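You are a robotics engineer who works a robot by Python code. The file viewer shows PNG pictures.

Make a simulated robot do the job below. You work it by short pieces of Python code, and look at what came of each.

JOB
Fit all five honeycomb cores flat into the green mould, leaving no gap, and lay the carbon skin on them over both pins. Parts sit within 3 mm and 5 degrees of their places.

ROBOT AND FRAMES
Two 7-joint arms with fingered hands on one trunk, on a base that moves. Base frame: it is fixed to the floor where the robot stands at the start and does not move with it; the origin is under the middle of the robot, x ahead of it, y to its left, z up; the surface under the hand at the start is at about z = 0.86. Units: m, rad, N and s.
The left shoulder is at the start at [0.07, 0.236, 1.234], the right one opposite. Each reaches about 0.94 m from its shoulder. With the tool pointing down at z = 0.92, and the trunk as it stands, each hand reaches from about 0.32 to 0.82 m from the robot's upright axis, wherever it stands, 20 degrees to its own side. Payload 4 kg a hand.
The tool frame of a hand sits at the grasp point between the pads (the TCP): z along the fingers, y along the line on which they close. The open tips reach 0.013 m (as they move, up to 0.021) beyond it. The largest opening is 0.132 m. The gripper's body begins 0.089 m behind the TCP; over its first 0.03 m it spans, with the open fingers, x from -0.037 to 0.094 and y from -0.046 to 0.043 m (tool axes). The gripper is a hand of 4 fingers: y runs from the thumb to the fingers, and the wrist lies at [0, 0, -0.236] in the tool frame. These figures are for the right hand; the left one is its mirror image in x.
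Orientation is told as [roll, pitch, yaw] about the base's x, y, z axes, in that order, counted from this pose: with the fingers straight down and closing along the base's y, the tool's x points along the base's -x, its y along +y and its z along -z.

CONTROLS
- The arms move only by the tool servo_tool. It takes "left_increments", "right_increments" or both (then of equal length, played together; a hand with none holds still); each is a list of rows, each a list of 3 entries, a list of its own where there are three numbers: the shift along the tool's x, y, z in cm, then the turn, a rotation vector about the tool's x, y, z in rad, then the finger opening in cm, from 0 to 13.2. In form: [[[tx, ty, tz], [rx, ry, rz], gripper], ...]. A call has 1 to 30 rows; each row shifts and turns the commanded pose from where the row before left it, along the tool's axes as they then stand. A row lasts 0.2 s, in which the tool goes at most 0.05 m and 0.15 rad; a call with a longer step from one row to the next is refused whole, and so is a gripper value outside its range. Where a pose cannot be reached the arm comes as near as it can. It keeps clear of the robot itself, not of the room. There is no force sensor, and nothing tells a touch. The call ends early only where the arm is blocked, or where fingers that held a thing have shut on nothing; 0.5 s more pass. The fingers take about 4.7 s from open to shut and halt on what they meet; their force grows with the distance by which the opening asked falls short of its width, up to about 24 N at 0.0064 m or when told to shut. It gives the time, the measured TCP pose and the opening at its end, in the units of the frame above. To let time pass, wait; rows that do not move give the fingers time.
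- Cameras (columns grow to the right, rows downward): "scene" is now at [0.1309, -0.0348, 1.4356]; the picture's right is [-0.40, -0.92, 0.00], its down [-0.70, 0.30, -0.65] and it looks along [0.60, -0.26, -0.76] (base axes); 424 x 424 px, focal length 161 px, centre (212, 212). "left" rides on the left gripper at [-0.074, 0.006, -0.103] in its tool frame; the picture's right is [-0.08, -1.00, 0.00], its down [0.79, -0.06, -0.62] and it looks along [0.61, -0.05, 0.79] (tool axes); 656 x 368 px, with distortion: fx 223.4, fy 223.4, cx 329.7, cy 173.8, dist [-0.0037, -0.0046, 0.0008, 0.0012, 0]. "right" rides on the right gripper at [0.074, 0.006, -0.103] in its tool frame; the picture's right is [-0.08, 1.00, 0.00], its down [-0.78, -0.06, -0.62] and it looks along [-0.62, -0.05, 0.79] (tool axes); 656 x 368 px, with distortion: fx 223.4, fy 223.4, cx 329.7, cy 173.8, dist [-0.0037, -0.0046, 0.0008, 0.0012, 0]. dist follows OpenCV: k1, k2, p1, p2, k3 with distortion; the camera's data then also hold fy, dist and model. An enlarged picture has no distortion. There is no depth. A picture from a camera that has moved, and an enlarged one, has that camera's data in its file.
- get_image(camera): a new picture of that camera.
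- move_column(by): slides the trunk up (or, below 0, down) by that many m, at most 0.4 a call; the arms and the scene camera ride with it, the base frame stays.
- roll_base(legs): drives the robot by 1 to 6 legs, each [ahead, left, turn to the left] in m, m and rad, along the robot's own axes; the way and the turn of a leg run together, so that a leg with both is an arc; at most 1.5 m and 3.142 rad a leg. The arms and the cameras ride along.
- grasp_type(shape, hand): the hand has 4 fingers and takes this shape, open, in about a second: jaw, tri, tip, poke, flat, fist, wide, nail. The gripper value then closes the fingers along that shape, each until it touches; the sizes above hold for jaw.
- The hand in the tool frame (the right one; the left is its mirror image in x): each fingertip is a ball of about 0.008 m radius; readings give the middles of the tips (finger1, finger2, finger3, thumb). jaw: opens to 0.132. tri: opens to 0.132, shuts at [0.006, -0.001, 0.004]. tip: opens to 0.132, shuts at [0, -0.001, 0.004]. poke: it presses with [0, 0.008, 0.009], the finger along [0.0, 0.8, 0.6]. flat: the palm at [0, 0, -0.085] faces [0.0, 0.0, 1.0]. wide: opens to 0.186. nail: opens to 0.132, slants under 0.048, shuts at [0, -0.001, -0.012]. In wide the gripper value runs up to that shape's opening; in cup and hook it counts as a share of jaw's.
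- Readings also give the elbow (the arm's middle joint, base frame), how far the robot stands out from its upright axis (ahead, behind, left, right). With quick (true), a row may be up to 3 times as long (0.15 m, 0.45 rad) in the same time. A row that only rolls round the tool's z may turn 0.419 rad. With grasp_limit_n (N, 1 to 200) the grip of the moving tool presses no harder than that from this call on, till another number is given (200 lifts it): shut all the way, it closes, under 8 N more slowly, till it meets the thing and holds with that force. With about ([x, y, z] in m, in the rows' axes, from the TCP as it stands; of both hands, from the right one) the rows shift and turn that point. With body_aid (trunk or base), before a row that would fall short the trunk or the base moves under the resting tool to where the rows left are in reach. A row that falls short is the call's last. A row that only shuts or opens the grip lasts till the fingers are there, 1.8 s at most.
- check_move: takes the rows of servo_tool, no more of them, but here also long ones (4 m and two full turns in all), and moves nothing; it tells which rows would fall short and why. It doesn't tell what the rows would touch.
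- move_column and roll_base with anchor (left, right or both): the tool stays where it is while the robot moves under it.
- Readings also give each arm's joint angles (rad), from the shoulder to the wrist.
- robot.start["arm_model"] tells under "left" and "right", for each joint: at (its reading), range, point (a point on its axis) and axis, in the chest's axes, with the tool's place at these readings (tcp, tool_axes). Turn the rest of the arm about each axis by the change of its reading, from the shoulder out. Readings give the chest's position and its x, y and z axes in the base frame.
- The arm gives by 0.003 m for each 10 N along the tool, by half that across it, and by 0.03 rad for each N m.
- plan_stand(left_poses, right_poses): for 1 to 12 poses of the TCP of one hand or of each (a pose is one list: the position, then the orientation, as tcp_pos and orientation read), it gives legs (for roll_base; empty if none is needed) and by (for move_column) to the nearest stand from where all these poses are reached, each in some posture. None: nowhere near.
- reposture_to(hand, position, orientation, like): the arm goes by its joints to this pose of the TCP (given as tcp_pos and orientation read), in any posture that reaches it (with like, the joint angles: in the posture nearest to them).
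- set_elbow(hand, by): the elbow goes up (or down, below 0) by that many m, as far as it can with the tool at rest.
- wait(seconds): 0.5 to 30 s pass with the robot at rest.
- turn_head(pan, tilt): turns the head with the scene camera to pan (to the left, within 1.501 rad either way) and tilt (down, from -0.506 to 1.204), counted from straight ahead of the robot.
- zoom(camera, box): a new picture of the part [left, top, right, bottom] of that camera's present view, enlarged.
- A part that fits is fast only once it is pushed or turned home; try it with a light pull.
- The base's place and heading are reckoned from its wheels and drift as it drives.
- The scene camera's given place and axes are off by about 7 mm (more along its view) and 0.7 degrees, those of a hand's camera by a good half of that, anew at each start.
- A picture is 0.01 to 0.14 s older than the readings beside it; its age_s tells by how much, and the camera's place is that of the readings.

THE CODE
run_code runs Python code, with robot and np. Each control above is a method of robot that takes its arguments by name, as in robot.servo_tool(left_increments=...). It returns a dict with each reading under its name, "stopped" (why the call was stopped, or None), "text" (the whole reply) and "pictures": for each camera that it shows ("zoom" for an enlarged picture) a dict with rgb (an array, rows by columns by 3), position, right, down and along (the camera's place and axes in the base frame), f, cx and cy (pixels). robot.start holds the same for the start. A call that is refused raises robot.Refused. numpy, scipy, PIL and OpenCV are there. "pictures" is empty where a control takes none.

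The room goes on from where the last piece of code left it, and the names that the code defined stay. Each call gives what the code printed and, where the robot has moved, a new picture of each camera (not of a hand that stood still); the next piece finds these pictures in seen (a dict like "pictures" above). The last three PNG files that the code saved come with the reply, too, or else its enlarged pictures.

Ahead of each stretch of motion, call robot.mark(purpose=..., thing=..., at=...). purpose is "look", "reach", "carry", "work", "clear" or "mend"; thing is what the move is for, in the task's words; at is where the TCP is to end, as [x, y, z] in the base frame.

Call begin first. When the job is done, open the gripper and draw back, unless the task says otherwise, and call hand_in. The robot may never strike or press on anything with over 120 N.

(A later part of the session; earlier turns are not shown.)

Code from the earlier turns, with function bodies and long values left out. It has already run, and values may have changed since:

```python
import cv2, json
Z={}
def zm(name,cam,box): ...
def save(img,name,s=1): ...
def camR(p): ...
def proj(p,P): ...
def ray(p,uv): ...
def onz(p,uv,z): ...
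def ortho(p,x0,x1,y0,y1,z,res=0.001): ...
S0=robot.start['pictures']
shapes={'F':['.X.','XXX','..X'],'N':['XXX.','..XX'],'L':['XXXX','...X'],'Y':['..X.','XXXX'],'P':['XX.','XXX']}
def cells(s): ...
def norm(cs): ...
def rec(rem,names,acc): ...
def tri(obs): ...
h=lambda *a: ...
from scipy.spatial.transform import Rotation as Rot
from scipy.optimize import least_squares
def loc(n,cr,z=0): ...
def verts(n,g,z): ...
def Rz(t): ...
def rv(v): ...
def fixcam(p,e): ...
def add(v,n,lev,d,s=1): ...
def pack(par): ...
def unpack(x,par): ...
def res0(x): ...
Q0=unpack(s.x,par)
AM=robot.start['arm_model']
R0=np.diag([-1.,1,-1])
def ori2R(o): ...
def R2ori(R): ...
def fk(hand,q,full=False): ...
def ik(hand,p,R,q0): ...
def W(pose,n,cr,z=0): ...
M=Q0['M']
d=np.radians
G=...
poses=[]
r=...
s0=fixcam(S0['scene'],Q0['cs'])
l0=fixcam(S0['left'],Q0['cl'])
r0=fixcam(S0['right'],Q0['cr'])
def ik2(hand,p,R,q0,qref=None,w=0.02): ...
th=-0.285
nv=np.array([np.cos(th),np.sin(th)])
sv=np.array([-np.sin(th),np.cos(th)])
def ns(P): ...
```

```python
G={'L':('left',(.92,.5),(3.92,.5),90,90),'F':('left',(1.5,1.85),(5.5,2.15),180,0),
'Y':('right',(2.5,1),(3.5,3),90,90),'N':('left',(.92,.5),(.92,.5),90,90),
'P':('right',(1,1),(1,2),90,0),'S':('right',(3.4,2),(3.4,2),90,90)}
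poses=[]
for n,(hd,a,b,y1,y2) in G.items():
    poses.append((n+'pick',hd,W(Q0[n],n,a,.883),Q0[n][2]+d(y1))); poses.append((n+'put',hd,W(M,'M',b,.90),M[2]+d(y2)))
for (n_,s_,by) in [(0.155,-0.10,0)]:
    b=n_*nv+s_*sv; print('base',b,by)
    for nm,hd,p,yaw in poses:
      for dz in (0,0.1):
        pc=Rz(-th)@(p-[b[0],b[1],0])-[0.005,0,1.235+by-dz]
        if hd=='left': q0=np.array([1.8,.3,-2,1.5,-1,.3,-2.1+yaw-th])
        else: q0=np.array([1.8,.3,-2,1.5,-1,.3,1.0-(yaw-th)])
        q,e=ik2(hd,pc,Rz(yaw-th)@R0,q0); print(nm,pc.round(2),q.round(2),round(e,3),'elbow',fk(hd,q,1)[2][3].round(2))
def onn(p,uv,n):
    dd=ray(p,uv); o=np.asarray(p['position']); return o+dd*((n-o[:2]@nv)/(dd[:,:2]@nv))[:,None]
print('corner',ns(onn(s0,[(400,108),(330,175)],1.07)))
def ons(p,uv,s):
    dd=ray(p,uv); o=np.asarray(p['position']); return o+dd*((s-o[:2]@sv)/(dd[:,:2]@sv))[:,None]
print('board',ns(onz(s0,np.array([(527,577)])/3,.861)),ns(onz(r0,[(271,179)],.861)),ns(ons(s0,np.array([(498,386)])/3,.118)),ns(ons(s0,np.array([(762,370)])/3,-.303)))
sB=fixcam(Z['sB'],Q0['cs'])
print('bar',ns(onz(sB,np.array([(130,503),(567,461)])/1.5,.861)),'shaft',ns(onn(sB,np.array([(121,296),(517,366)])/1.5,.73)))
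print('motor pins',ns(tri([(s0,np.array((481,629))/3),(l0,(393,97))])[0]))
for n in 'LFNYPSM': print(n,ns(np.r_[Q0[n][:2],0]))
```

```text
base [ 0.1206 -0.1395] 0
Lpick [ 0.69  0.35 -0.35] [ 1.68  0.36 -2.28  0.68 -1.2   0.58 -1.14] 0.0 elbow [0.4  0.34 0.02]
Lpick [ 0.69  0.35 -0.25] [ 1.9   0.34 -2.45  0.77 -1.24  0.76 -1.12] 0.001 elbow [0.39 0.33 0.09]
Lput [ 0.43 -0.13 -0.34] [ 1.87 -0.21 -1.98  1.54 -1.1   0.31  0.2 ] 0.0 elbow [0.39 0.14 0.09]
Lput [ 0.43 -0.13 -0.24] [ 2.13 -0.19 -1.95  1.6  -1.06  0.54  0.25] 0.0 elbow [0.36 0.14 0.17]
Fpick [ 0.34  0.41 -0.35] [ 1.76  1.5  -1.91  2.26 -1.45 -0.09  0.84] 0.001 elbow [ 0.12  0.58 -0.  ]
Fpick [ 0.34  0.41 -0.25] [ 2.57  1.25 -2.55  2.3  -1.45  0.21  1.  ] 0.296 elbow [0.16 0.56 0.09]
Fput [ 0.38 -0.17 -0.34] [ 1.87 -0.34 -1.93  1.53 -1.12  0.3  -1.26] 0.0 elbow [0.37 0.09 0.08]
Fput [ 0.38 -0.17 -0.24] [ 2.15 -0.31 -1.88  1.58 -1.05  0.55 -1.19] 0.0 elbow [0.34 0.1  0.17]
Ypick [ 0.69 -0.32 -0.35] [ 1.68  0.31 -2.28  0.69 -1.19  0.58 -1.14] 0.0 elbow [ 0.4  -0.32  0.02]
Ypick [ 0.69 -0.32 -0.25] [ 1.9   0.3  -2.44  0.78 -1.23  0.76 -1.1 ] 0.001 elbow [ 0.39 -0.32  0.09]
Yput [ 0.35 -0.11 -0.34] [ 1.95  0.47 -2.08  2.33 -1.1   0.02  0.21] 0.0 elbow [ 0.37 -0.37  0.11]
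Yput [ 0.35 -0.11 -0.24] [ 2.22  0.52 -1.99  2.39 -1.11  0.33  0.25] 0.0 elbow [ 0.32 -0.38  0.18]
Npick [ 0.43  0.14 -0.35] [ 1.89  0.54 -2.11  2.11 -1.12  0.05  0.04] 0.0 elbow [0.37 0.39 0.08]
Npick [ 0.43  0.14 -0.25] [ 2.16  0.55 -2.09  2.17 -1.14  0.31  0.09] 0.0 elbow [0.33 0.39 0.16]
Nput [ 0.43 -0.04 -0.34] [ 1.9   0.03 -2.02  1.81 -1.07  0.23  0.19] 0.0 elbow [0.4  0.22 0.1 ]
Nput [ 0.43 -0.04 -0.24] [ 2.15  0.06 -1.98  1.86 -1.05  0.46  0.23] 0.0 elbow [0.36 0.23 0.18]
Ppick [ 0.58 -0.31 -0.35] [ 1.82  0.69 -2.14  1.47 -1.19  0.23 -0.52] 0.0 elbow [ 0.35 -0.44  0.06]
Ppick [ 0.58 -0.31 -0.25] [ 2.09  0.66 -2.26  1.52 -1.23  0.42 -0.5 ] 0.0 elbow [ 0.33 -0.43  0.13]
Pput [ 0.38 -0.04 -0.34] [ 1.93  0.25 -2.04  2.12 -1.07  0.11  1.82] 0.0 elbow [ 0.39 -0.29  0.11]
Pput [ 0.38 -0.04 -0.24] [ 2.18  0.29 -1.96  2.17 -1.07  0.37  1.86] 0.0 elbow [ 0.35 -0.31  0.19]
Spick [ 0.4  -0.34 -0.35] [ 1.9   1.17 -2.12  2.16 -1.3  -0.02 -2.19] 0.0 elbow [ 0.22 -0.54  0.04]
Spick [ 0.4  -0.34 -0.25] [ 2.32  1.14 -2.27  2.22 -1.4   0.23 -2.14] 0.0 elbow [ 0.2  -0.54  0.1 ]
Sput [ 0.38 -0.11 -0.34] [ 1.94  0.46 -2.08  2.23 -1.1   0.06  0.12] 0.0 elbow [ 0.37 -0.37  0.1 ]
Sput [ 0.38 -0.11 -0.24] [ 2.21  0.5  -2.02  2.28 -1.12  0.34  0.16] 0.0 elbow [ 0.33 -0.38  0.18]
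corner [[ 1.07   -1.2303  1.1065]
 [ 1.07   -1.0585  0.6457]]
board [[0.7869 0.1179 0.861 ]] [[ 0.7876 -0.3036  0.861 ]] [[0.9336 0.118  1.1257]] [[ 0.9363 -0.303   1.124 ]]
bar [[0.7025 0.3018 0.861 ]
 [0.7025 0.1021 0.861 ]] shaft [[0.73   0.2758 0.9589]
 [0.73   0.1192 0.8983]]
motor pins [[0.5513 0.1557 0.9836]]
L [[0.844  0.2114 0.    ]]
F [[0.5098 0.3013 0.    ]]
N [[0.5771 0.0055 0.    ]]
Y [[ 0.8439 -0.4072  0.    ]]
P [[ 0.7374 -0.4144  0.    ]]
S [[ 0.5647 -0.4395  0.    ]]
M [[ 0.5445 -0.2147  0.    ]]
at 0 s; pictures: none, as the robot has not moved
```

```python
from scipy.ndimage import map_coordinates
CAMI={'scene':(161.3,212,212,424,424),'left':(223.4,329.7,173.8,656,368),'right':(223.4,329.7,173.8,656,368)}
def mosaic(cam,box=None,s=3):
    f,cx,cy,Wd,Ht=CAMI[cam]
    if box is None: box=[0,0,Wd,Ht]
    l,t,r,b=[int(round(v)) for v in (max(box[0],0),max(box[1],0),min(box[2],Wd),min(box[3],Ht))]
    tw,thh=Wd/s,Ht/s
    def starts(a,b,w,mx):
        if b-a<=w-2: return [min(max((a+b-w)/2,0),mx-w)]
        n=int(np.ceil((b-a-w+2)/(w-5)))+1; return np.clip(np.linspace(a-1,b-w+1,n),0,mx-w)
    Wo,Ho=int((r-l)*s),int((b-t)*s); acc=np.zeros((Ho,Wo,3),np.float32); wt=np.zeros((Ho,Wo),np.float32)
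    F,CX,CY=f*s,(cx-l)*s,(cy-t)*s
    for y in starts(t,b,thh,Ht):
        for x in starts(l,r,tw,Wd):
            p=robot.zoom(camera=cam,box=[int(round(x)),int(round(y)),int(round(x+tw)),int(round(y+thh))])['pictures']['zoom']
            k=F/p['f']; A=np.array([[k,0,CX-.5-k*(p['cx']-.5)],[0,k,CY-.5-k*(p['cy']-.5)]])
            hh,ww=p['rgb'].shape[:2]; w=np.minimum.outer(np.minimum(np.arange(hh),np.arange(hh)[::-1]),np.minimum(np.arange(ww),np.arange(ww)[::-1])).astype(np.float32)
            w=cv2.warpAffine(w,A,(Wo,Ho)); acc+=cv2.warpAffine(p['rgb'].astype(np.float32),A,(Wo,Ho),flags=cv2.INTER_CUBIC,borderMode=cv2.BORDER_REPLICATE)*w[...,None]; wt+=w
    o={k:p[k] for k in ('position','right','down','along')}
    o.update(rgb=(acc/np.maximum(wt,1e-6)[...,None]).clip(0,255).astype(np.uint8),f=F,cx=CX,cy=CY,cam=cam); return o
import time; t0=time.time()
V={}
V['r0']=mosaic('right',[100,0,656,215],4); V['l0']=mosaic('left',[230,10,656,225],4); V['s0']=mosaic('scene',[105,160,330,258],6)
print(time.time()-t0)
save(V['s0']['rgb'],'a.png')
```

```text
9.372256517410278
at 0 s; pictures: a.png
```

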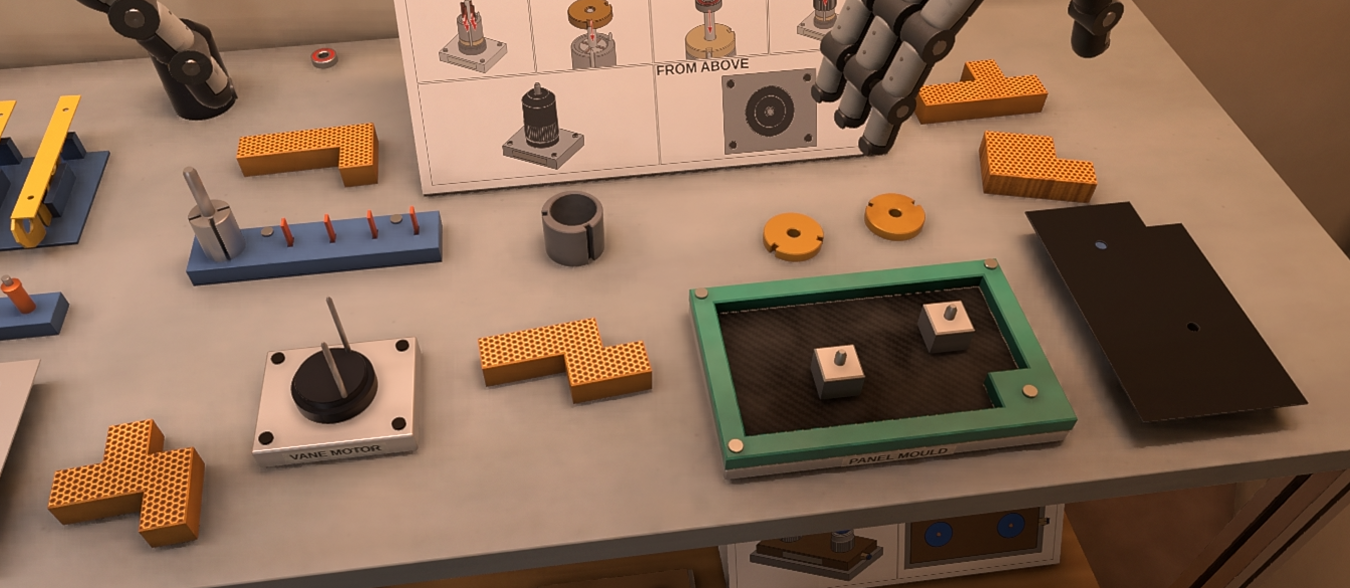

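```python
from matplotlib.path import Path as MPath
```

```text
Traceback (most recent call last):
  File "code12", line 2, in <module>
    from matplotlib.path import Path as MPath
ModuleNotFoundError: No module named 'matplotlib'
at 0 s; pictures: none, as the robot has not moved
```

```python
def feat(rgb,kind):
    R,G_,B=[rgb[...,i].astype(float) for i in range(3)]; S=R+G_+B+12
    if kind=='core': return ((R-B)/S-0.27)/0.1
    if kind=='green': return ((G_-R)/S-0.0)/0.05
    if kind=='dark': return (200-S)/100
    if kind=='bright': return (S-330)/100
def parts(n,q):
    # list of (rings bottom..top, sign (+1 solid inside), kind, mode)
    if n in shapes:
        g,H,c=q['g'][0],q['H'][0],q['c'][0]
        return [([verts(n,g,-H),verts(n,g,-c),verts(n,g+c,0)],1,'core','sil')]
    if n=='S': return [([verts(n,q['gs'][0],-.0015),verts(n,q['gs'][0],0)],1,'dark','sil')]
    if n=='M':
        gi,go,c,zw,zf=q['gi'][0],q['go'][0],q['cw'][0],q['dzw'][0],q['dzf'][0]
        return [([verts('M',gi,zf),verts('M',gi,zw-c),verts('M',gi-c,zw)],-1,'green','siltop'),
                ([verts('O',go,q['dzo'][0]),verts('O',go,zw-c),verts('O',go+c,zw)],1,'green','sil'),
                ([verts('B1',q['gb'][0]-.001,zf),verts('B1',q['gb'][0]-.001,-.001),verts('B1',q['gb'][0],0)],1,'bright','blk'),
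                ([verts('B2',q['gb'][0]-.001,zf),verts('B2',q['gb'][0]-.001,-.001),verts('B2',q['gb'][0],0)],1,'bright','blk')]
def allv(n,q): return np.vstack([np.vstack(p[0]) for p in parts(n,q)])
def sil_edges(n,q,C):
    out=[]; off=0
    for rings,sg,kind,mode in parts(n,q):
        m=len(rings[0]); K=len(rings); Vv=np.vstack(rings); fac=np.zeros((m,K+1),bool); outs=[]
        for i in range(m):
            j=(i+1)%m; e=rings[0][j]-rings[0][i]; o=np.array([-e[1],e[0],0])*sg; o/=np.linalg.norm(o); outs.append(o)
            fac[i,K]=True
            for k in range(K-1):
                nn=np.cross(e,rings[k+1][i]-rings[k][i]); nn*=np.sign(nn@o); fac[i,k+1]=nn@(C-rings[k][i])>0
            for k in range(K):
                if fac[i,k]!=fac[i,k+1]:
                    if mode in('siltop','blk') and k==0: continue
                    ins=(rings[k+1][i]-rings[k][i]) if k<K-1 else -o
                    if mode=='blk': k=K-1; ins=-o
                    out.append((off+k*m+i,off+k*m+j,ins/np.linalg.norm(ins),kind))
        if kind=='core':
            for i in range(m):
                e=rings[0][(i+1)%m]-rings[0][i]; ep=rings[0][i-1]-rings[0][i]
                if e@outs[i-1]<0 and fac[i,1]!=fac[i-1,1]:
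                    ins=e if fac[i,1] else ep; out.append((off+i,off+m+i,ins/np.linalg.norm(ins),kind))
        off+=m*K
    return out
def measure(p,n,q,R,t,rng=8,step=0.003):
    Vl=allv(n,q); C=R.T@(np.asarray(p['position'])-t); out=[]; img=p['rgb']; Hh,Ww=img.shape[:2]
    for a,b,ins,kind in sil_edges(n,q,C):
        Ln=np.linalg.norm(Vl[b]-Vl[a]); 
        for w in np.linspace(.003/Ln,1-.003/Ln,max(2,int((Ln-.006)/step)+1)):
            X=R@(Vl[a]*(1-w)+Vl[b]*w)+t
            if (X-p['position'])@p['along']<0.03: continue
            u,u2,u3=proj(p,np.array([X,X+R@(Vl[b]-Vl[a])/Ln*1e-3,X+R@ins*1e-3]))
            if not(rng+6<u[0]<Ww-rng-6 and rng+6<u[1]<Hh-rng-6): continue
            tg=(u2-u)/np.linalg.norm(u2-u); nr=np.array([-tg[1],tg[0]]); nr*=-np.sign(nr@(u3-u))
            ss=np.arange(-rng-4,rng+4.01,.5); tt=np.arange(-2,2.1,1)
            P=(u+ss[:,None,None]*nr+tt[None,:,None]*tg-.5).astype(np.float32)
            pr=cv2.remap(img,P[...,0],P[...,1],cv2.INTER_LINEAR).astype(float).mean(1); f=feat(pr,kind)
            if kind=='bright':
                S=pr.sum(1); 
                if S.max()-S.min()<120: continue
                f=(S-(0.62*S.max()+0.38*S.min()))/60
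            cand=[i for i in range(8,len(ss)-9) if f[i]>0>=f[i+1] and f[i-7:i-2].min()>0.15 and f[i+4:i+9].max()<-0.15]
            if not cand: continue
            i=min(cand,key=lambda i:abs(ss[i]))
            ci,co=pr[i-6:i-3].mean(0),pr[i+5:i+8].mean(0); dv=ci-co
            if np.linalg.norm(dv)<22: continue
            al=((pr[i-4:i+6]-co)@dv/(dv@dv)); 
            if al.min()<-.35 or al.max()>1.35: s_=ss[i]+.5*f[i]/(f[i]-f[i+1])
            else: s_=ss[i-4]-.25+.5*al.clip(0,1).sum()
            out.append((a,b,w,*(u+s_*nr),*nr))
    return np.array(out).reshape(-1,7)
def eres(p,Vl,R,t,E):
    a,b,w=E[:,0].astype(int),E[:,1].astype(int),E[:,2:3]
    return ((proj(p,(Vl[a]*(1-w)+Vl[b]*w)@R.T+t)-E[:,3:5])*E[:,5:7]).sum(1)
def draw(p,items,q,Es=(),img=None,col=(0,255,255)):
    img=p['rgb'].copy() if img is None else img
    for n,R,t in items:
        for rings,sg,kind,mode in parts(n,q):
            X=rings[-1]@R.T+t
            if ((X-p['position'])@p['along']).min()<0.01: continue
            cv2.polylines(img,[((proj(p,X)-.5)*16).round().astype(np.int32)],True,col,1,cv2.LINE_AA,4)
    for E in Es:
        for e in E: cv2.circle(img,(int((e[3]-.5)*16),int((e[4]-.5)*16)),24,(255,0,255),-1,cv2.LINE_AA,4)
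    return img
def objpose(q,n):
    z=q['zt'][0]+(q['H'][0] if n in shapes else q['dzs'][0] if n=='S' else q['dzm'][0]); return Rz(q[n][2]),np.array([q[n][0],q[n][1],z])
Q={k:Q0[k].copy() for k in list('FNLYPMS')+['zt','H','g','gs','cs','cl','cr']}
Q.update({k:np.array([v]) for k,v in dict(c=.0005,dzs=.026,dzm=.0367,gi=-.0005,go=-.0165,cw=.001,dzw=-.010,dzf=-.022,dzo=-.023,gb=.0016).items()})
SIG={'cs':np.array([.005,.005,.008,.009,.009,.009]),'cl':np.array([.003,.003,.004,.005,.005,.005]),'cr':np.array([.003,.003,.004,.005,.005,.005])}
vis={'s0':'FNLYPMS','l0':'FNM','r0':'FNYPMS'}
for rng in (8,4,3):
    EE={(v,n):measure(fixcam(V[v],Q['c'+v[0]]),n,Q,*objpose(Q,n),rng=rng) for v in vis for n in vis[v]}
    def res1(x):
        q=unpack(x,Q); cams={v:fixcam(V[v],q['c'+v[0]]) for v in vis}; VL={n:allv(n,q) for n in 'FNLYPMS'}
        r=[eres(cams[v],VL[n],*objpose(q,n),E)/0.5 for (v,n),E in EE.items()]
        r=np.concatenate(r); r=np.sign(r)*np.sqrt(np.log1p(r*r))
        return np.r_[r,np.concatenate([q[k]/SIG[k] for k in SIG]),(q['dzf']+.022)/.001,(q['c']-.0005)/.0003,(q['cw']-.001)/.0003]
    s=least_squares(res1,pack(Q),x_scale=0.001,max_nfev=30); Q=unpack(s.x,Q)
sd=unpack(np.sqrt(np.diag(np.linalg.inv(s.jac.T@s.jac))),Q)
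for k in Q: print(k,(Q[k]*1000).round(2),(sd[k]*1000).round(2))
for (v,n),E in EE.items(): 
    r=eres(fixcam(V[v],Q['c'+v[0]]),allv(n,Q),*objpose(Q,n),E); print(v,n,len(E),np.median(np.abs(r)).round(2))
for v,nm in zip(vis,'abc'):
    im=draw(fixcam(V[v],Q['c'+v[0]]),[(n,*objpose(Q,n)) for n in vis[v]],Q,[EE[v,n] for n in vis[v]]); save(im,nm+'.png')
```

```text
F [ 573.43  145.14 -198.87] [2.29 2.   3.06]
N [ 555.04 -157.25 -184.31] [2.16 1.98 3.05]
L [ 868.06  -35.07 -247.05] [2.2  2.32 3.66]
Y [ 694.4  -628.16 -263.1 ] [2.67 2.1  3.56]
P [ 590.23 -604.66 -563.29] [2.62 2.01 3.4 ]
M [ 462.05 -359.24 -283.29] [2.28 1.97 3.01]
S [ 418.37 -580.99 1288.  ] [2.58 1.99 3.05]
zt [861.] [2.33]
H [23.03] [0.19]
g [0.54] [0.02]
gs [0.2] [0.06]
cs [ 3.11 -0.55 -5.2   1.22 -7.09  6.01] [2.23 2.15 2.33 0.41 1.98 2.29]
cl [-2.97 -2.11 -3.75 -0.72  0.57  2.07] [2.07 2.29 2.25 0.58 1.88 2.37]
cr [-2.49 -1.9  -0.36  1.97 -3.37 -3.56] [1.97 2.21 2.4  0.59 1.86 2.37]
c [0.77] [0.22]
dzs [26.11] [0.27]
dzm [37.5] [0.14]
gi [-0.44] [0.03]
go [-17.15] [0.04]
cw [1.62] [0.22]
dzw [-9.67] [0.2]
dzf [-22.] [1.]
dzo [-23.69] [0.12]
gb [1.38] [0.05]
s0 F 113 0.16
s0 N 114 0.14
s0 L 116 0.1
s0 Y 102 0.09
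s0 P 102 0.15
s0 M 383 0.22
s0 S 114 0.06
l0 F 122 0.18
l0 N 112 0.14
l0 M 383 0.11
r0 F 86 0.23
r0 N 61 0.18
r0 Y 47 0.12
r0 P 78 0.2
r0 M 333 0.16
r0 S 90 0.03
at 0 s; pictures: a.png, b.png
```

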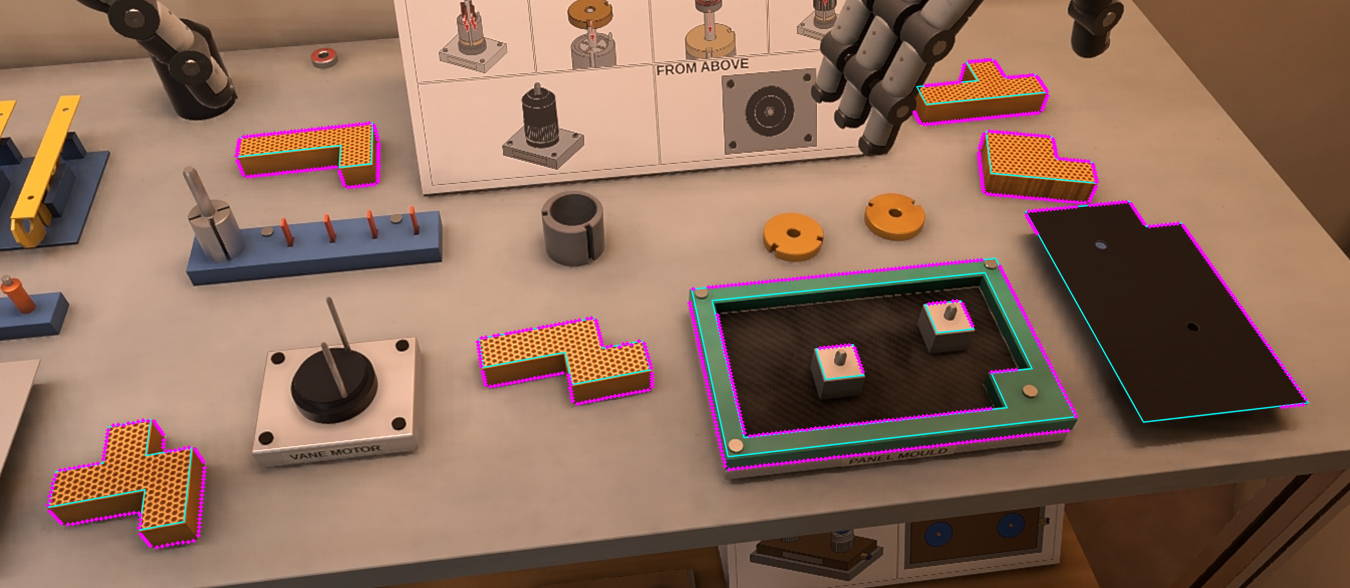

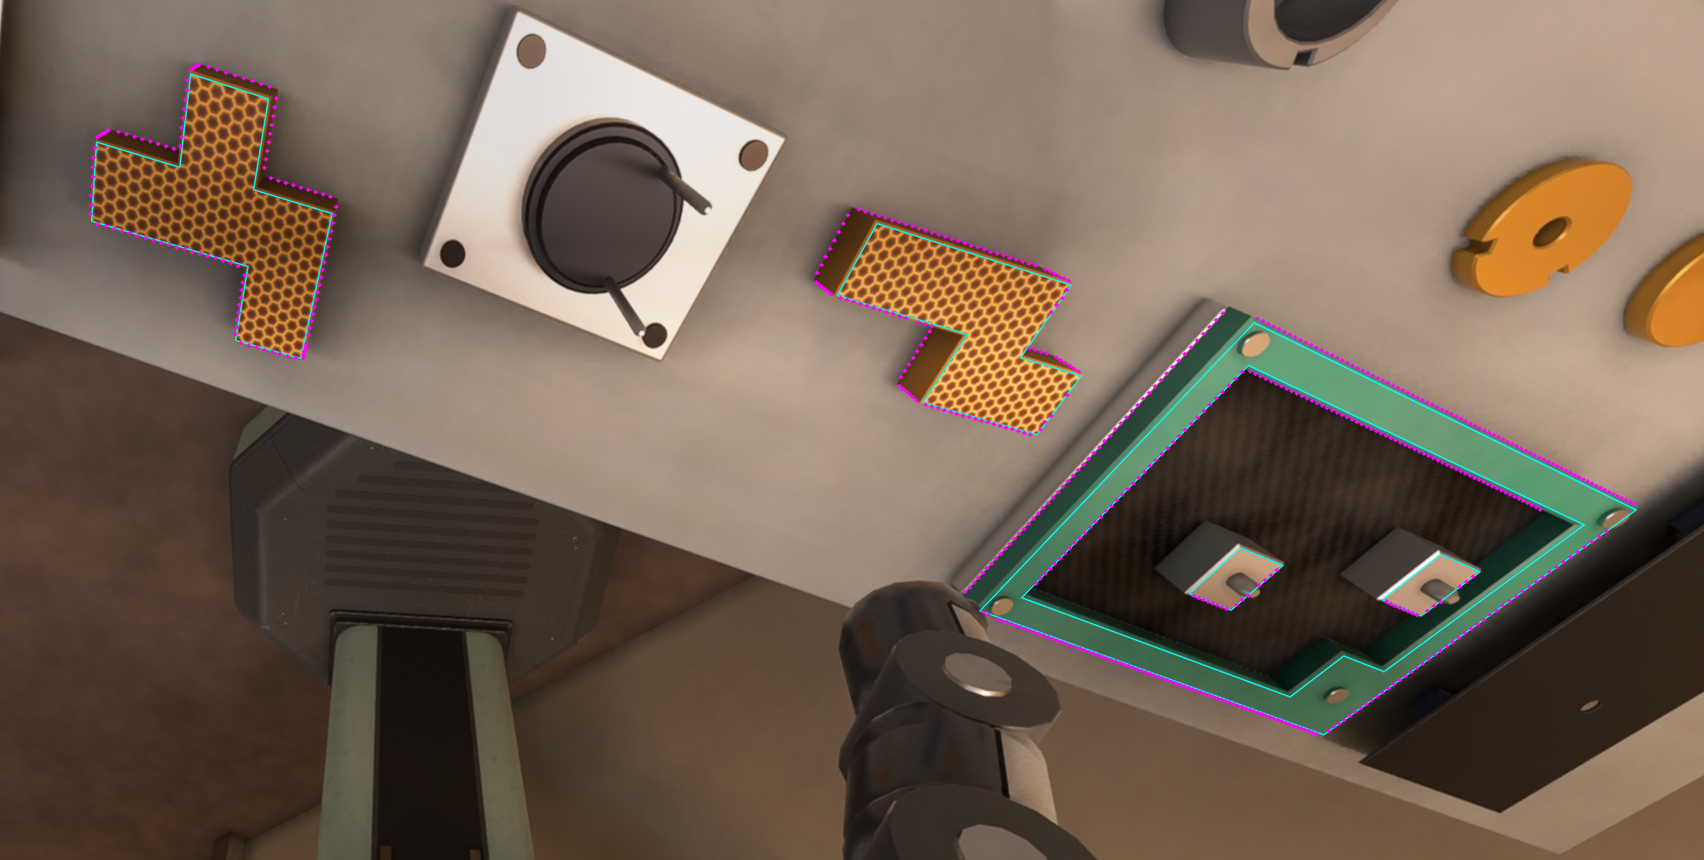

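```python
def mkrows(p0,Ra,wps):
    rows=[]; p=np.array(p0,float); R=Ra
    for P,Rn,g in wps:
        rows.append([(R.T@(P-p)*100).tolist(),Rot.from_matrix(R.T@Rn).as_rotvec().tolist(),float(g)]); p,R=np.array(P),Rn
    return rows
def Ry(yaw): return Rz(yaw)@R0
st=robot.start; PD={p[0]:p for p in poses}
def test(hand,seq,n_,s_,by,hd_=th):
    b=n_*nv+s_*sv; w=[]
    for nm,dz in seq:
        if isinstance(nm,tuple): p=(PD[nm[0]][2]+PD[nm[1]][2])/2; yaw=(PD[nm[0]][3]+PD[nm[1]][3])/2
        else: _,_,p,yaw=PD[nm]
        w.append((Rz(-hd_)@(p-[b[0],b[1],0])+[0,0,dz-by],Ry(yaw-hd_),5))
    r=robot.check_move(**{hand+'_increments':mkrows(st[hand+'_tcp_pos'],ori2R(st[hand+'_orientation']),w)}); print((n_,s_,by),r['text'])
seqL=[('Lpick',.12),('Lpick',0),('Lpick',.12),('Lput',.08),('Lput',0),('Lput',.1),('Fpick',.12),('Fpick',0),('Fpick',.12),(('Fpick','Fput'),.12),('Fput',.05),('Fput',0)]
for c in [(0.155,-0.10,0),(0.155,-0.10,0.07),(0.155,-0.14,0.07),(0.155,-0.14,0.0)]: test('left',seqL,*c)
test('right',[('Ypick',.1),('Ypick',0)],0.155,-0.12,0.07)
l0m=fixcam(V['l0'],Q['cl']); s0m=fixcam(V['s0'],Q['cs'])
print(ns(tri([(l0m,(708,210)),(s0m,(329,298))])[0]),ns(tri([(l0m,(642,334)),(s0m,(324,344))])[0]))
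```

```text
(0.155, -0.1, 0) left hand would fall short: row 7, 8, 9, 10, 11 (row 7: joint 3, 5 at its end (1 is at the shoulder); short by 0.041 m and 0.122 rad; another posture of the arm reaches the last pose; with body_aid the robot looks for a place from which the rows are in reach)
left fingertips at the last pose, as now bent (base frame): [[0.407, -0.1, 0.896], [0.384, -0.1, 0.896], [0.361, -0.1, 0.896], [0.384, -0.25, 0.897]]
(0.155, -0.1, 0.07) left hand would fall short: row 7, 9 (row 7: joint 3, 5 at its end (1 is at the shoulder); short by 0.011 m and 0.035 rad; another posture of the arm reaches the last pose; with body_aid the robot looks for a place from which the rows are in reach)
left fingertips at the last pose, as now bent (base frame): [[0.407, -0.1, 0.826], [0.384, -0.1, 0.826], [0.361, -0.101, 0.826], [0.384, -0.25, 0.827]]
(0.155, -0.14, 0.07) left hand would fall short: row 7, 8, 9, 11, 12 (row 7: joint 3, 5 at its end (1 is at the shoulder); short by 0.045 m and 0.14 rad; another posture of the arm reaches the last pose; with body_aid the robot looks for a place from which the rows are in reach)
left fingertips at the last pose, as now bent (base frame): [[0.407, -0.06, 0.826], [0.384, -0.06, 0.826], [0.361, -0.061, 0.826], [0.384, -0.21, 0.827]]
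(0.155, -0.14, 0.0) left hand would fall short: row 7, 8, 9, 10 (row 7: joint 3, 5 at its end (1 is at the shoulder); short by 0.077 m and 0.244 rad; another posture of the arm reaches the last pose; with body_aid the robot looks for a place from which the rows are in reach)
left fingertips at the last pose, as now bent (base frame): [[0.407, -0.06, 0.896], [0.384, -0.06, 0.896], [0.361, -0.06, 0.896], [0.384, -0.21, 0.897]]
(0.155, -0.12, 0.07) right hand would fall short: row 1, 2 (row 1: joint 1, 2 at its end (1 is at the shoulder); short by 0.095 m and 0.436 rad; another posture of the arm reaches the last pose; with body_aid the robot looks for a place from which the rows are in reach)
right fingertips at the last pose, as now bent (base frame): [[0.625, -0.322, 0.81], [0.624, -0.299, 0.81], [0.624, -0.276, 0.81], [0.773, -0.297, 0.811]]
[[0.5836 0.1589 0.9573]] [[0.5439 0.1587 0.9573]]
at 0 s; pictures: scene
```

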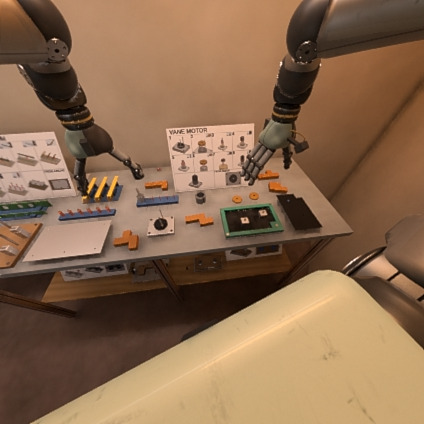

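```python
def test(hand,seq,n_,s_,by,hd_=th,mirror=False):
    b=n_*nv+s_*sv; w=[]
    for nm,dz in seq:
        if isinstance(nm,tuple): p=(PD[nm[0]][2]+PD[nm[1]][2])/2; yaw=(PD[nm[0]][3]+PD[nm[1]][3])/2
        else: _,_,p,yaw=PD[nm]
        P=Rz(-hd_)@(p-[b[0],b[1],0])+[0,0,dz-by]; y=yaw-hd_
        if mirror: P=P*[1,-1,1]; y=np.pi-y
        w.append((P,Ry(y),5))
    r=robot.check_move(**{hand+'_increments':mkrows(st[hand+'_tcp_pos'],ori2R(st[hand+'_orientation']),w)}); print((n_,s_,by,mirror),r['text'].split('\n')[0][:170])
seqR=[('Ypick',.12),('Ypick',0),('Ypick',.07),('Yput',.05),('Yput',0),('Yput',.08),('Ppick',.08),('Ppick',0),('Ppick',.07),('Pput',.06),('Pput',0),('Pput',.08),(('Pput','Spick'),.1),('Spick',.1),('Spick',0),('Spick',.06),('Sput',.04),('Sput',0)]
for c in [(0.155,-0.11,0.1),(0.155,-0.12,0.12),(0.145,-0.11,0.1),(0.135,-0.11,0.1),(0.15,-0.09,0.1),(0.15,-0.08,0.1)]:
    test('left',seqL,*c); test('left',seqR,*c,mirror=True)
```

```text
(0.155, -0.11, 0.1, False) every row is in reach
(0.155, -0.11, 0.1, True) every row is in reach
(0.155, -0.12, 0.12, False) every row is in reach
(0.155, -0.12, 0.12, True) every row is in reach
(0.145, -0.11, 0.1, False) every row is in reach
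(0.145, -0.11, 0.1, True) every row is in reach
(0.135, -0.11, 0.1, False) left hand would fall short: row 2, 3 (row 2: joint 3 at its end (1 is at the shoulder); short by 0.05 m and 0.0 rad; another posture of the arm reaches the last pose; wit
(0.135, -0.11, 0.1, True) left hand would fall short: row 2 (row 2: joint 3 at its end (1 is at the shoulder); short by 0.029 m and 0.0 rad; another posture of the arm reaches the last pose; with 
(0.15, -0.09, 0.1, False) every row is in reach
(0.15, -0.09, 0.1, True) every row is in reach
(0.15, -0.08, 0.1, False) every row is in reach
(0.15, -0.08, 0.1, True) every row is in reach
at 0 s; pictures: scene
```

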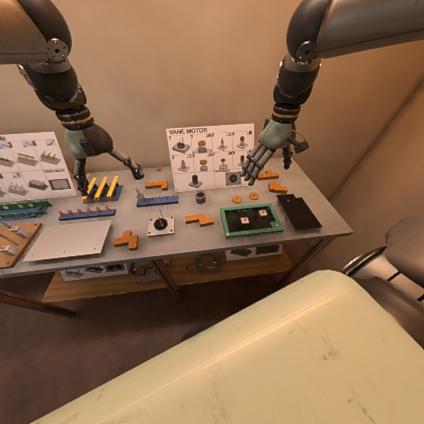

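```python
b=0.162*nv-0.10*sv
leg=(Rz(-th/2)@np.r_[b,0])[:2]*(th/2)/np.sin(th/2)
robot.mark(purpose='reach',thing='honeycomb core (L shape)',at=(Rz(th)@np.array(st['left_tcp_pos'])+np.r_[b,0.1]).tolist())
r=robot.move_column(by=0.10); print(r['stopped'])
r=robot.roll_base(legs=[[float(leg[0]),float(leg[1]),th]]); print(r['text']); last=r
```

```text
None
time_s: 3.9
left_tcp_pos: [0.7075, -0.2232, 1.2488]
left_orientation: [0.004, 0.004, -0.276]
left_grip_width: 0.1319
left_shape: jaw
left_fingertips: [[-0.0231, 0.0734, 0.0053], [0.0011, 0.0736, 0.0048], [0.0224, 0.0738, 0.0057], [0.0003, -0.0761, 0.0037]]
left_joint angles: [2.297, 0.147, -2.101, 1.312, -1.405, 0.789, -2.108]
left_elbow: [0.5258, 0.0216, 1.5536]
right_tcp_pos: [0.4569, -0.6109, 1.2379]
right_orientation: [0.004, 0.003, -0.277]
right_grip_width: 0.1318
right_shape: jaw
right_fingertips: [[0.023, 0.074, 0.0049], [0.0001, 0.0738, 0.0056], [-0.0225, 0.0744, 0.0051], [0.0005, -0.075, 0.0037]]
right_joint angles: [-0.223, 2.417, 0.377, 1.991, -1.194, 0.747, 0.838]
right_elbow: [0.1536, -0.6202, 1.5886]
trunk travel left (down, up): [-0.813, 0.127]
robot x, y, heading: [0.1288, -0.1398, -0.27]
stands out: [0.683, 0.288, 0.337, 0.544]
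chest position: [0.1311, -0.1423, 1.3343]
chest axes: [[0.9622, -0.2725, -0.0044], [0.2725, 0.9622, 0.0023], [0.0036, -0.0034, 1.0]]
head pan, tilt: [-0.41, 0.859]
at 4 s; pictures: scene, right, left
```

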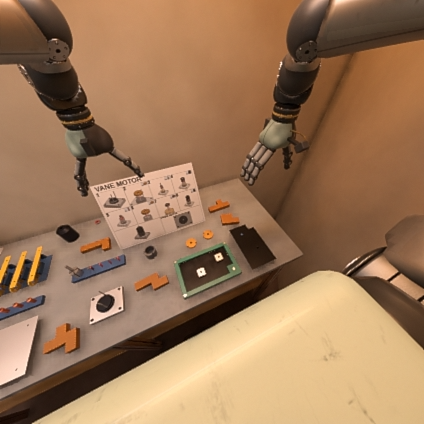

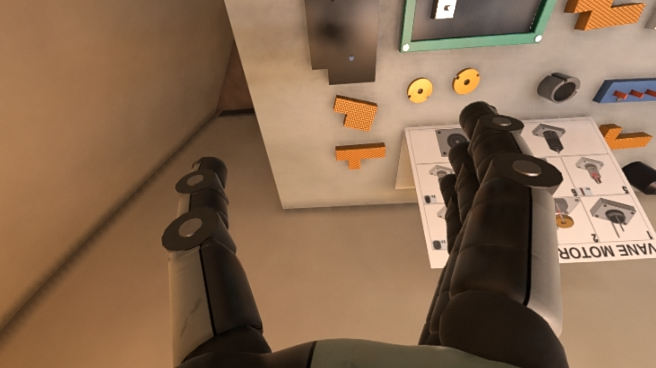

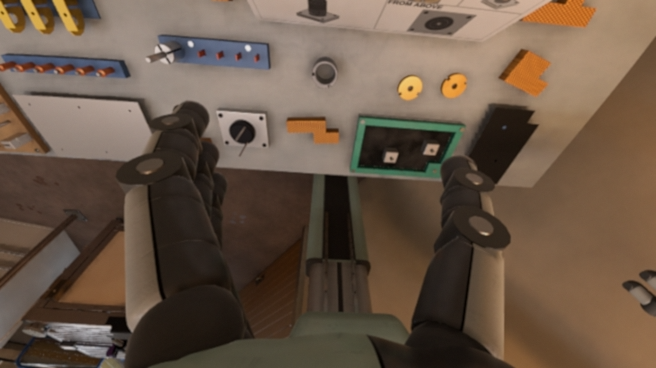

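```python
def boxfor(p,items,q,m=8):
    X=np.vstack([allv(n,q)@R.T+t for n,R,t in items]); X=X[(X-p['position'])@p['along']>0.02]
    pp={k:v for k,v in p.items() if k!='dist'}; uv=proj(pp,X); return [*(uv.min(0)-m),*(uv.max(0)+m)]
V['s1']=mosaic('scene',[35,190,285,362],6); V['r1']=mosaic('right',[295,0,656,180],4); V['l1']=mosaic('left',[275,0,610,192],4)
vis.update({'s1':'FNLYPMS','r1':'NLYPMS','l1':'NYPMS'})
Q['odo']=np.zeros(3)
for v in vis: Q['e'+v]=np.zeros(6)
def vcam(q,v):
    p=V[v]
    if v[1:]=='0':
        p=dict(p); R=Rz(q['odo'][2]); p['position']=R@p['position']+[q['odo'][0],q['odo'][1],0]
        for k in ('right','down','along'): p[k]=R@p[k]
    return fixcam(p,q['c'+v[0]]+q['e'+v])
SE=np.array([.0006]*3+[.0015]*3)
def rob(r,s=0.5): r=r/s; return np.sign(r)*np.sqrt(np.log1p(r*r))
def locate(v,rngs=(30,15,6,3),se=None):
    Q.setdefault('e'+v,np.zeros(6))
    for rng in rngs:
        p=vcam(Q,v); E={n:measure(p,n,Q,*objpose(Q,n),rng=rng) for n in vis[v]}; VL={n:allv(n,Q) for n in vis[v]}
        def f(x):
            q=dict(Q); q['e'+v]=x; p=vcam(q,v)
            return np.r_[rob(np.concatenate([eres(p,VL[n],*objpose(Q,n),E[n]) for n in E]),max(.5,rng/4)),x/(SE*3 if se is None else se)]
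        Q['e'+v]=least_squares(f,Q['e'+v],x_scale=.001).x
    for n in E: EE[v,n]=E[n]
    print(v,(Q['e'+v]*1000).round(1),{n:(len(E[n]),float(np.median(np.abs(eres(vcam(Q,v),VL[n],*objpose(Q,n),E[n]))).round(2))) for n in E if len(E[n])})
for v in ('s1','r1','l1'): locate(v,se=SE*10)
def BA(fixed=(),show=True):
    fr={k:v for k,v in Q.items() if k not in fixed}
    def f(x):
        q=dict(Q); q.update(unpack(x,fr)); cams={v:vcam(q,v) for v in vis}; VL={n:allv(n,q) for n in 'FNLYPMS'}
        r=rob(np.concatenate([eres(cams[v],VL[n],*objpose(q,n),E) for (v,n),E in EE.items()]))*0.6
        return np.r_[r,np.concatenate([q[k]/SIG[k] for k in SIG]),np.concatenate([q['e'+v]/SE for v in vis]),q['odo']/.02,(q['dzf']+q['H'])/.0002,(q['c']-.0005)/.0003,(q['cw']-.001)/.0003]
    s=least_squares(f,pack(fr),x_scale=0.001,max_nfev=25); Q.update(unpack(s.x,fr))
    sd=unpack(np.sqrt(np.diag(np.linalg.pinv(s.jac.T@s.jac))),fr)
    for k in fr:
        if show is True or k in show: print(k,(Q[k]*1000).round(2),(sd[k]*1000).round(2))
BA()
```

```text
s1 [ 1.1 -4.   3.9 -0.8  1.1  1.2] {'F': (113, 0.2), 'N': (122, 0.29), 'L': (118, 0.13), 'Y': (116, 0.13), 'P': (102, 0.22), 'M': (304, 0.36), 'S': (121, 0.08)}
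r1 [-3.6  3.1  4.3  0.3  2.6  2.5] {'N': (57, 0.18), 'L': (68, 0.26), 'Y': (115, 0.11), 'P': (97, 0.2), 'M': (149, 0.12), 'S': (36, 0.24)}
l1 [ 5.2 -3.5 -1.1 -2.6 -3.5  1.7] {'N': (119, 0.21), 'Y': (55, 0.14), 'P': (102, 0.24), 'M': (370, 0.11), 'S': (80, 0.04)}
F [ 569.63  150.12 -197.03] [2.71 2.05 3.22]
N [ 551.78 -152.15 -182.84] [2.28 2.03 3.17]
L [ 864.66  -29.65 -244.95] [2.44 2.29 3.42]
Y [ 692.1  -623.12 -262.02] [2.31 2.09 3.24]
P [ 587.86 -599.75 -563.22] [2.28 2.04 3.32]
M [ 459.15 -354.37 -281.69] [2.17 2.04 3.11]
S [ 415.81 -576.14 1289.07] [2.26 2.07 3.16]
zt [861.4] [2.34]
H [22.85] [0.23]
g [0.52] [0.02]
gs [0.18] [0.07]
cs [ 2.68 -0.45 -5.24  1.32 -6.78  5.7 ] [2.28 2.19 2.38 1.12 2.26 2.53]
cl [-2.64 -1.85 -3.39 -1.79 -0.71  1.82] [2.09 2.3  2.29 1.16 2.11 2.53]
cr [-2.22 -1.65 -0.09  1.55 -2.   -3.24] [2.   2.22 2.43 1.15 2.09 2.54]
c [0.74] [0.24]
dzs [26.17] [0.14]
dzm [37.65] [0.2]
gi [-0.47] [0.04]
go [-17.09] [0.05]
cw [1.28] [0.25]
dzw [-10.13] [0.29]
dzf [-22.85] [0.3]
dzo [-23.88] [0.2]
gb [1.46] [0.08]
odo [-3.54  4.22  1.35] [1.14 0.95 1.05]
es0 [ 0.14 -0.15 -0.09  0.25 -0.08 -0.03] [0.52 0.48 0.46 1.08 1.12 1.13]
el0 [-0.21 -0.11 -0.67  0.77  1.19 -0.2 ] [0.52 0.49 0.47 1.14 1.12 1.14]
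er0 [-0.13 -0.13 -0.6  -0.25 -1.44 -0.73] [0.5  0.49 0.47 1.09 1.1  1.12]
es1 [-0.1   0.15  0.06 -0.22 -0.1   0.19] [0.52 0.48 0.46 1.08 1.12 1.13]
er1 [0.04 0.07 0.6  0.39 1.26 0.44] [0.5  0.49 0.47 1.09 1.1  1.13]
el1 [ 0.11  0.04  0.6  -0.93 -1.25  0.36] [0.52 0.49 0.47 1.13 1.12 1.14]
at 4 s; pictures: 107_zoom.png, 108_zoom.png, 109_zoom.png
```

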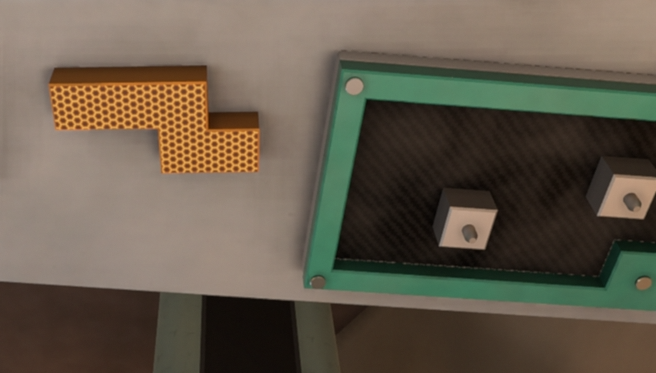

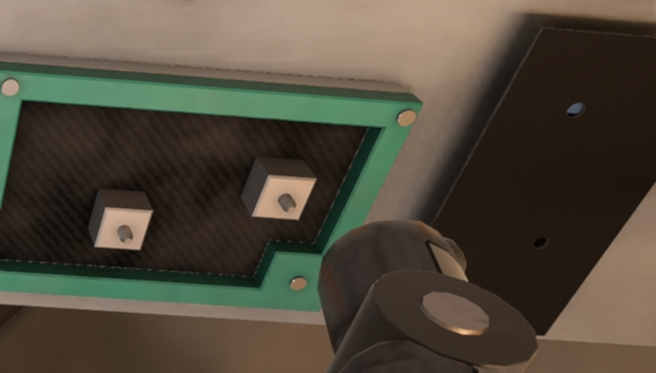

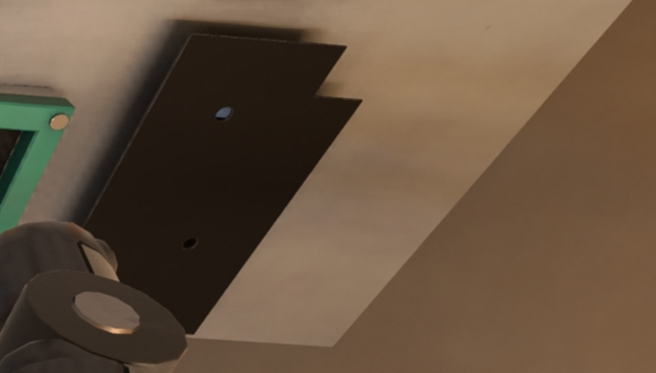

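```python
def tool(r,hand): return np.array(r[hand+'_tcp_pos']),ori2R(r[hand+'_orientation'])
def drawball(img,p,X,rad=.008,col=(0,255,0)):
    dv=X-p['position']; D=np.linalg.norm(dv); dv/=D; a=np.cross(dv,[0.3,0.5,.8]); a/=np.linalg.norm(a); b=np.cross(dv,a)
    t=np.linspace(0,2*np.pi,40)[:,None]; rr=rad*D/np.sqrt(D*D-rad*rad)
    cv2.polylines(img,[((proj(p,X+rr*(np.cos(t)*a+np.sin(t)*b))-.5)*16).astype(np.int32)],True,col,1,cv2.LINE_AA,4)
def gam(im,g=.6): return (255*(im/255.)**g).astype(np.uint8)
for r_,pp in ((robot.start,S0),(last,seen)):
    for hd in ('left','right'):
        t,R=tool(r_,hd); print(hd,R.T@(pp[hd]['position']-t),(R.T@camR(pp[hd])).T.round(4).tolist())
tiles=[];tiles2=[]
for hd in ('left','right'):
    t,R=tool(last,hd); tips=np.array(last[hd+'_fingertips'])@R.T+t
    for idx in ([0,1,2],[3]):
        for cam,TL in ((hd,tiles),('scene',tiles2)):
            c=proj({k:v for k,v in seen[cam].items() if k!='dist'},tips[idx].mean(0)); w=45 if cam!='scene' else 22
            p=mosaic(cam,[round(c[0])-w,round(c[1])-w,round(c[0])+w,round(c[1])+w],6); p=fixcam(p,Q['c'+cam[0]]); im=gam(p['rgb'])
            for i in idx: drawball(im,p,tips[i])
            TL.append(im)
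save(np.vstack([np.hstack(tiles[:2]),np.hstack(tiles[2:])]),'a.png'); save(np.vstack([np.hstack(tiles2[:2]),np.hstack(tiles2[2:])]),'b.png',2)
```

```text
left [-0.0732  0.0053 -0.1024] [[-0.0769, -0.997, -0.0017], [0.7852, -0.0595, -0.6163], [0.6144, -0.0488, 0.7875]]
right [ 0.0721  0.0057 -0.1039] [[-0.0771, 0.997, -0.0011], [-0.7841, -0.0613, -0.6175], [-0.6158, -0.0467, 0.7865]]
left [-0.0751  0.0053 -0.1015] [[-0.0776, -0.997, -0.0017], [0.7851, -0.06, -0.6165], [0.6145, -0.0491, 0.7874]]
right [ 0.0733  0.0058 -0.1038] [[-0.0766, 0.9971, 0.0017], [-0.7858, -0.0593, -0.6157], [-0.6137, -0.0485, 0.788]]
at 4 s; pictures: a.png, b.png
```

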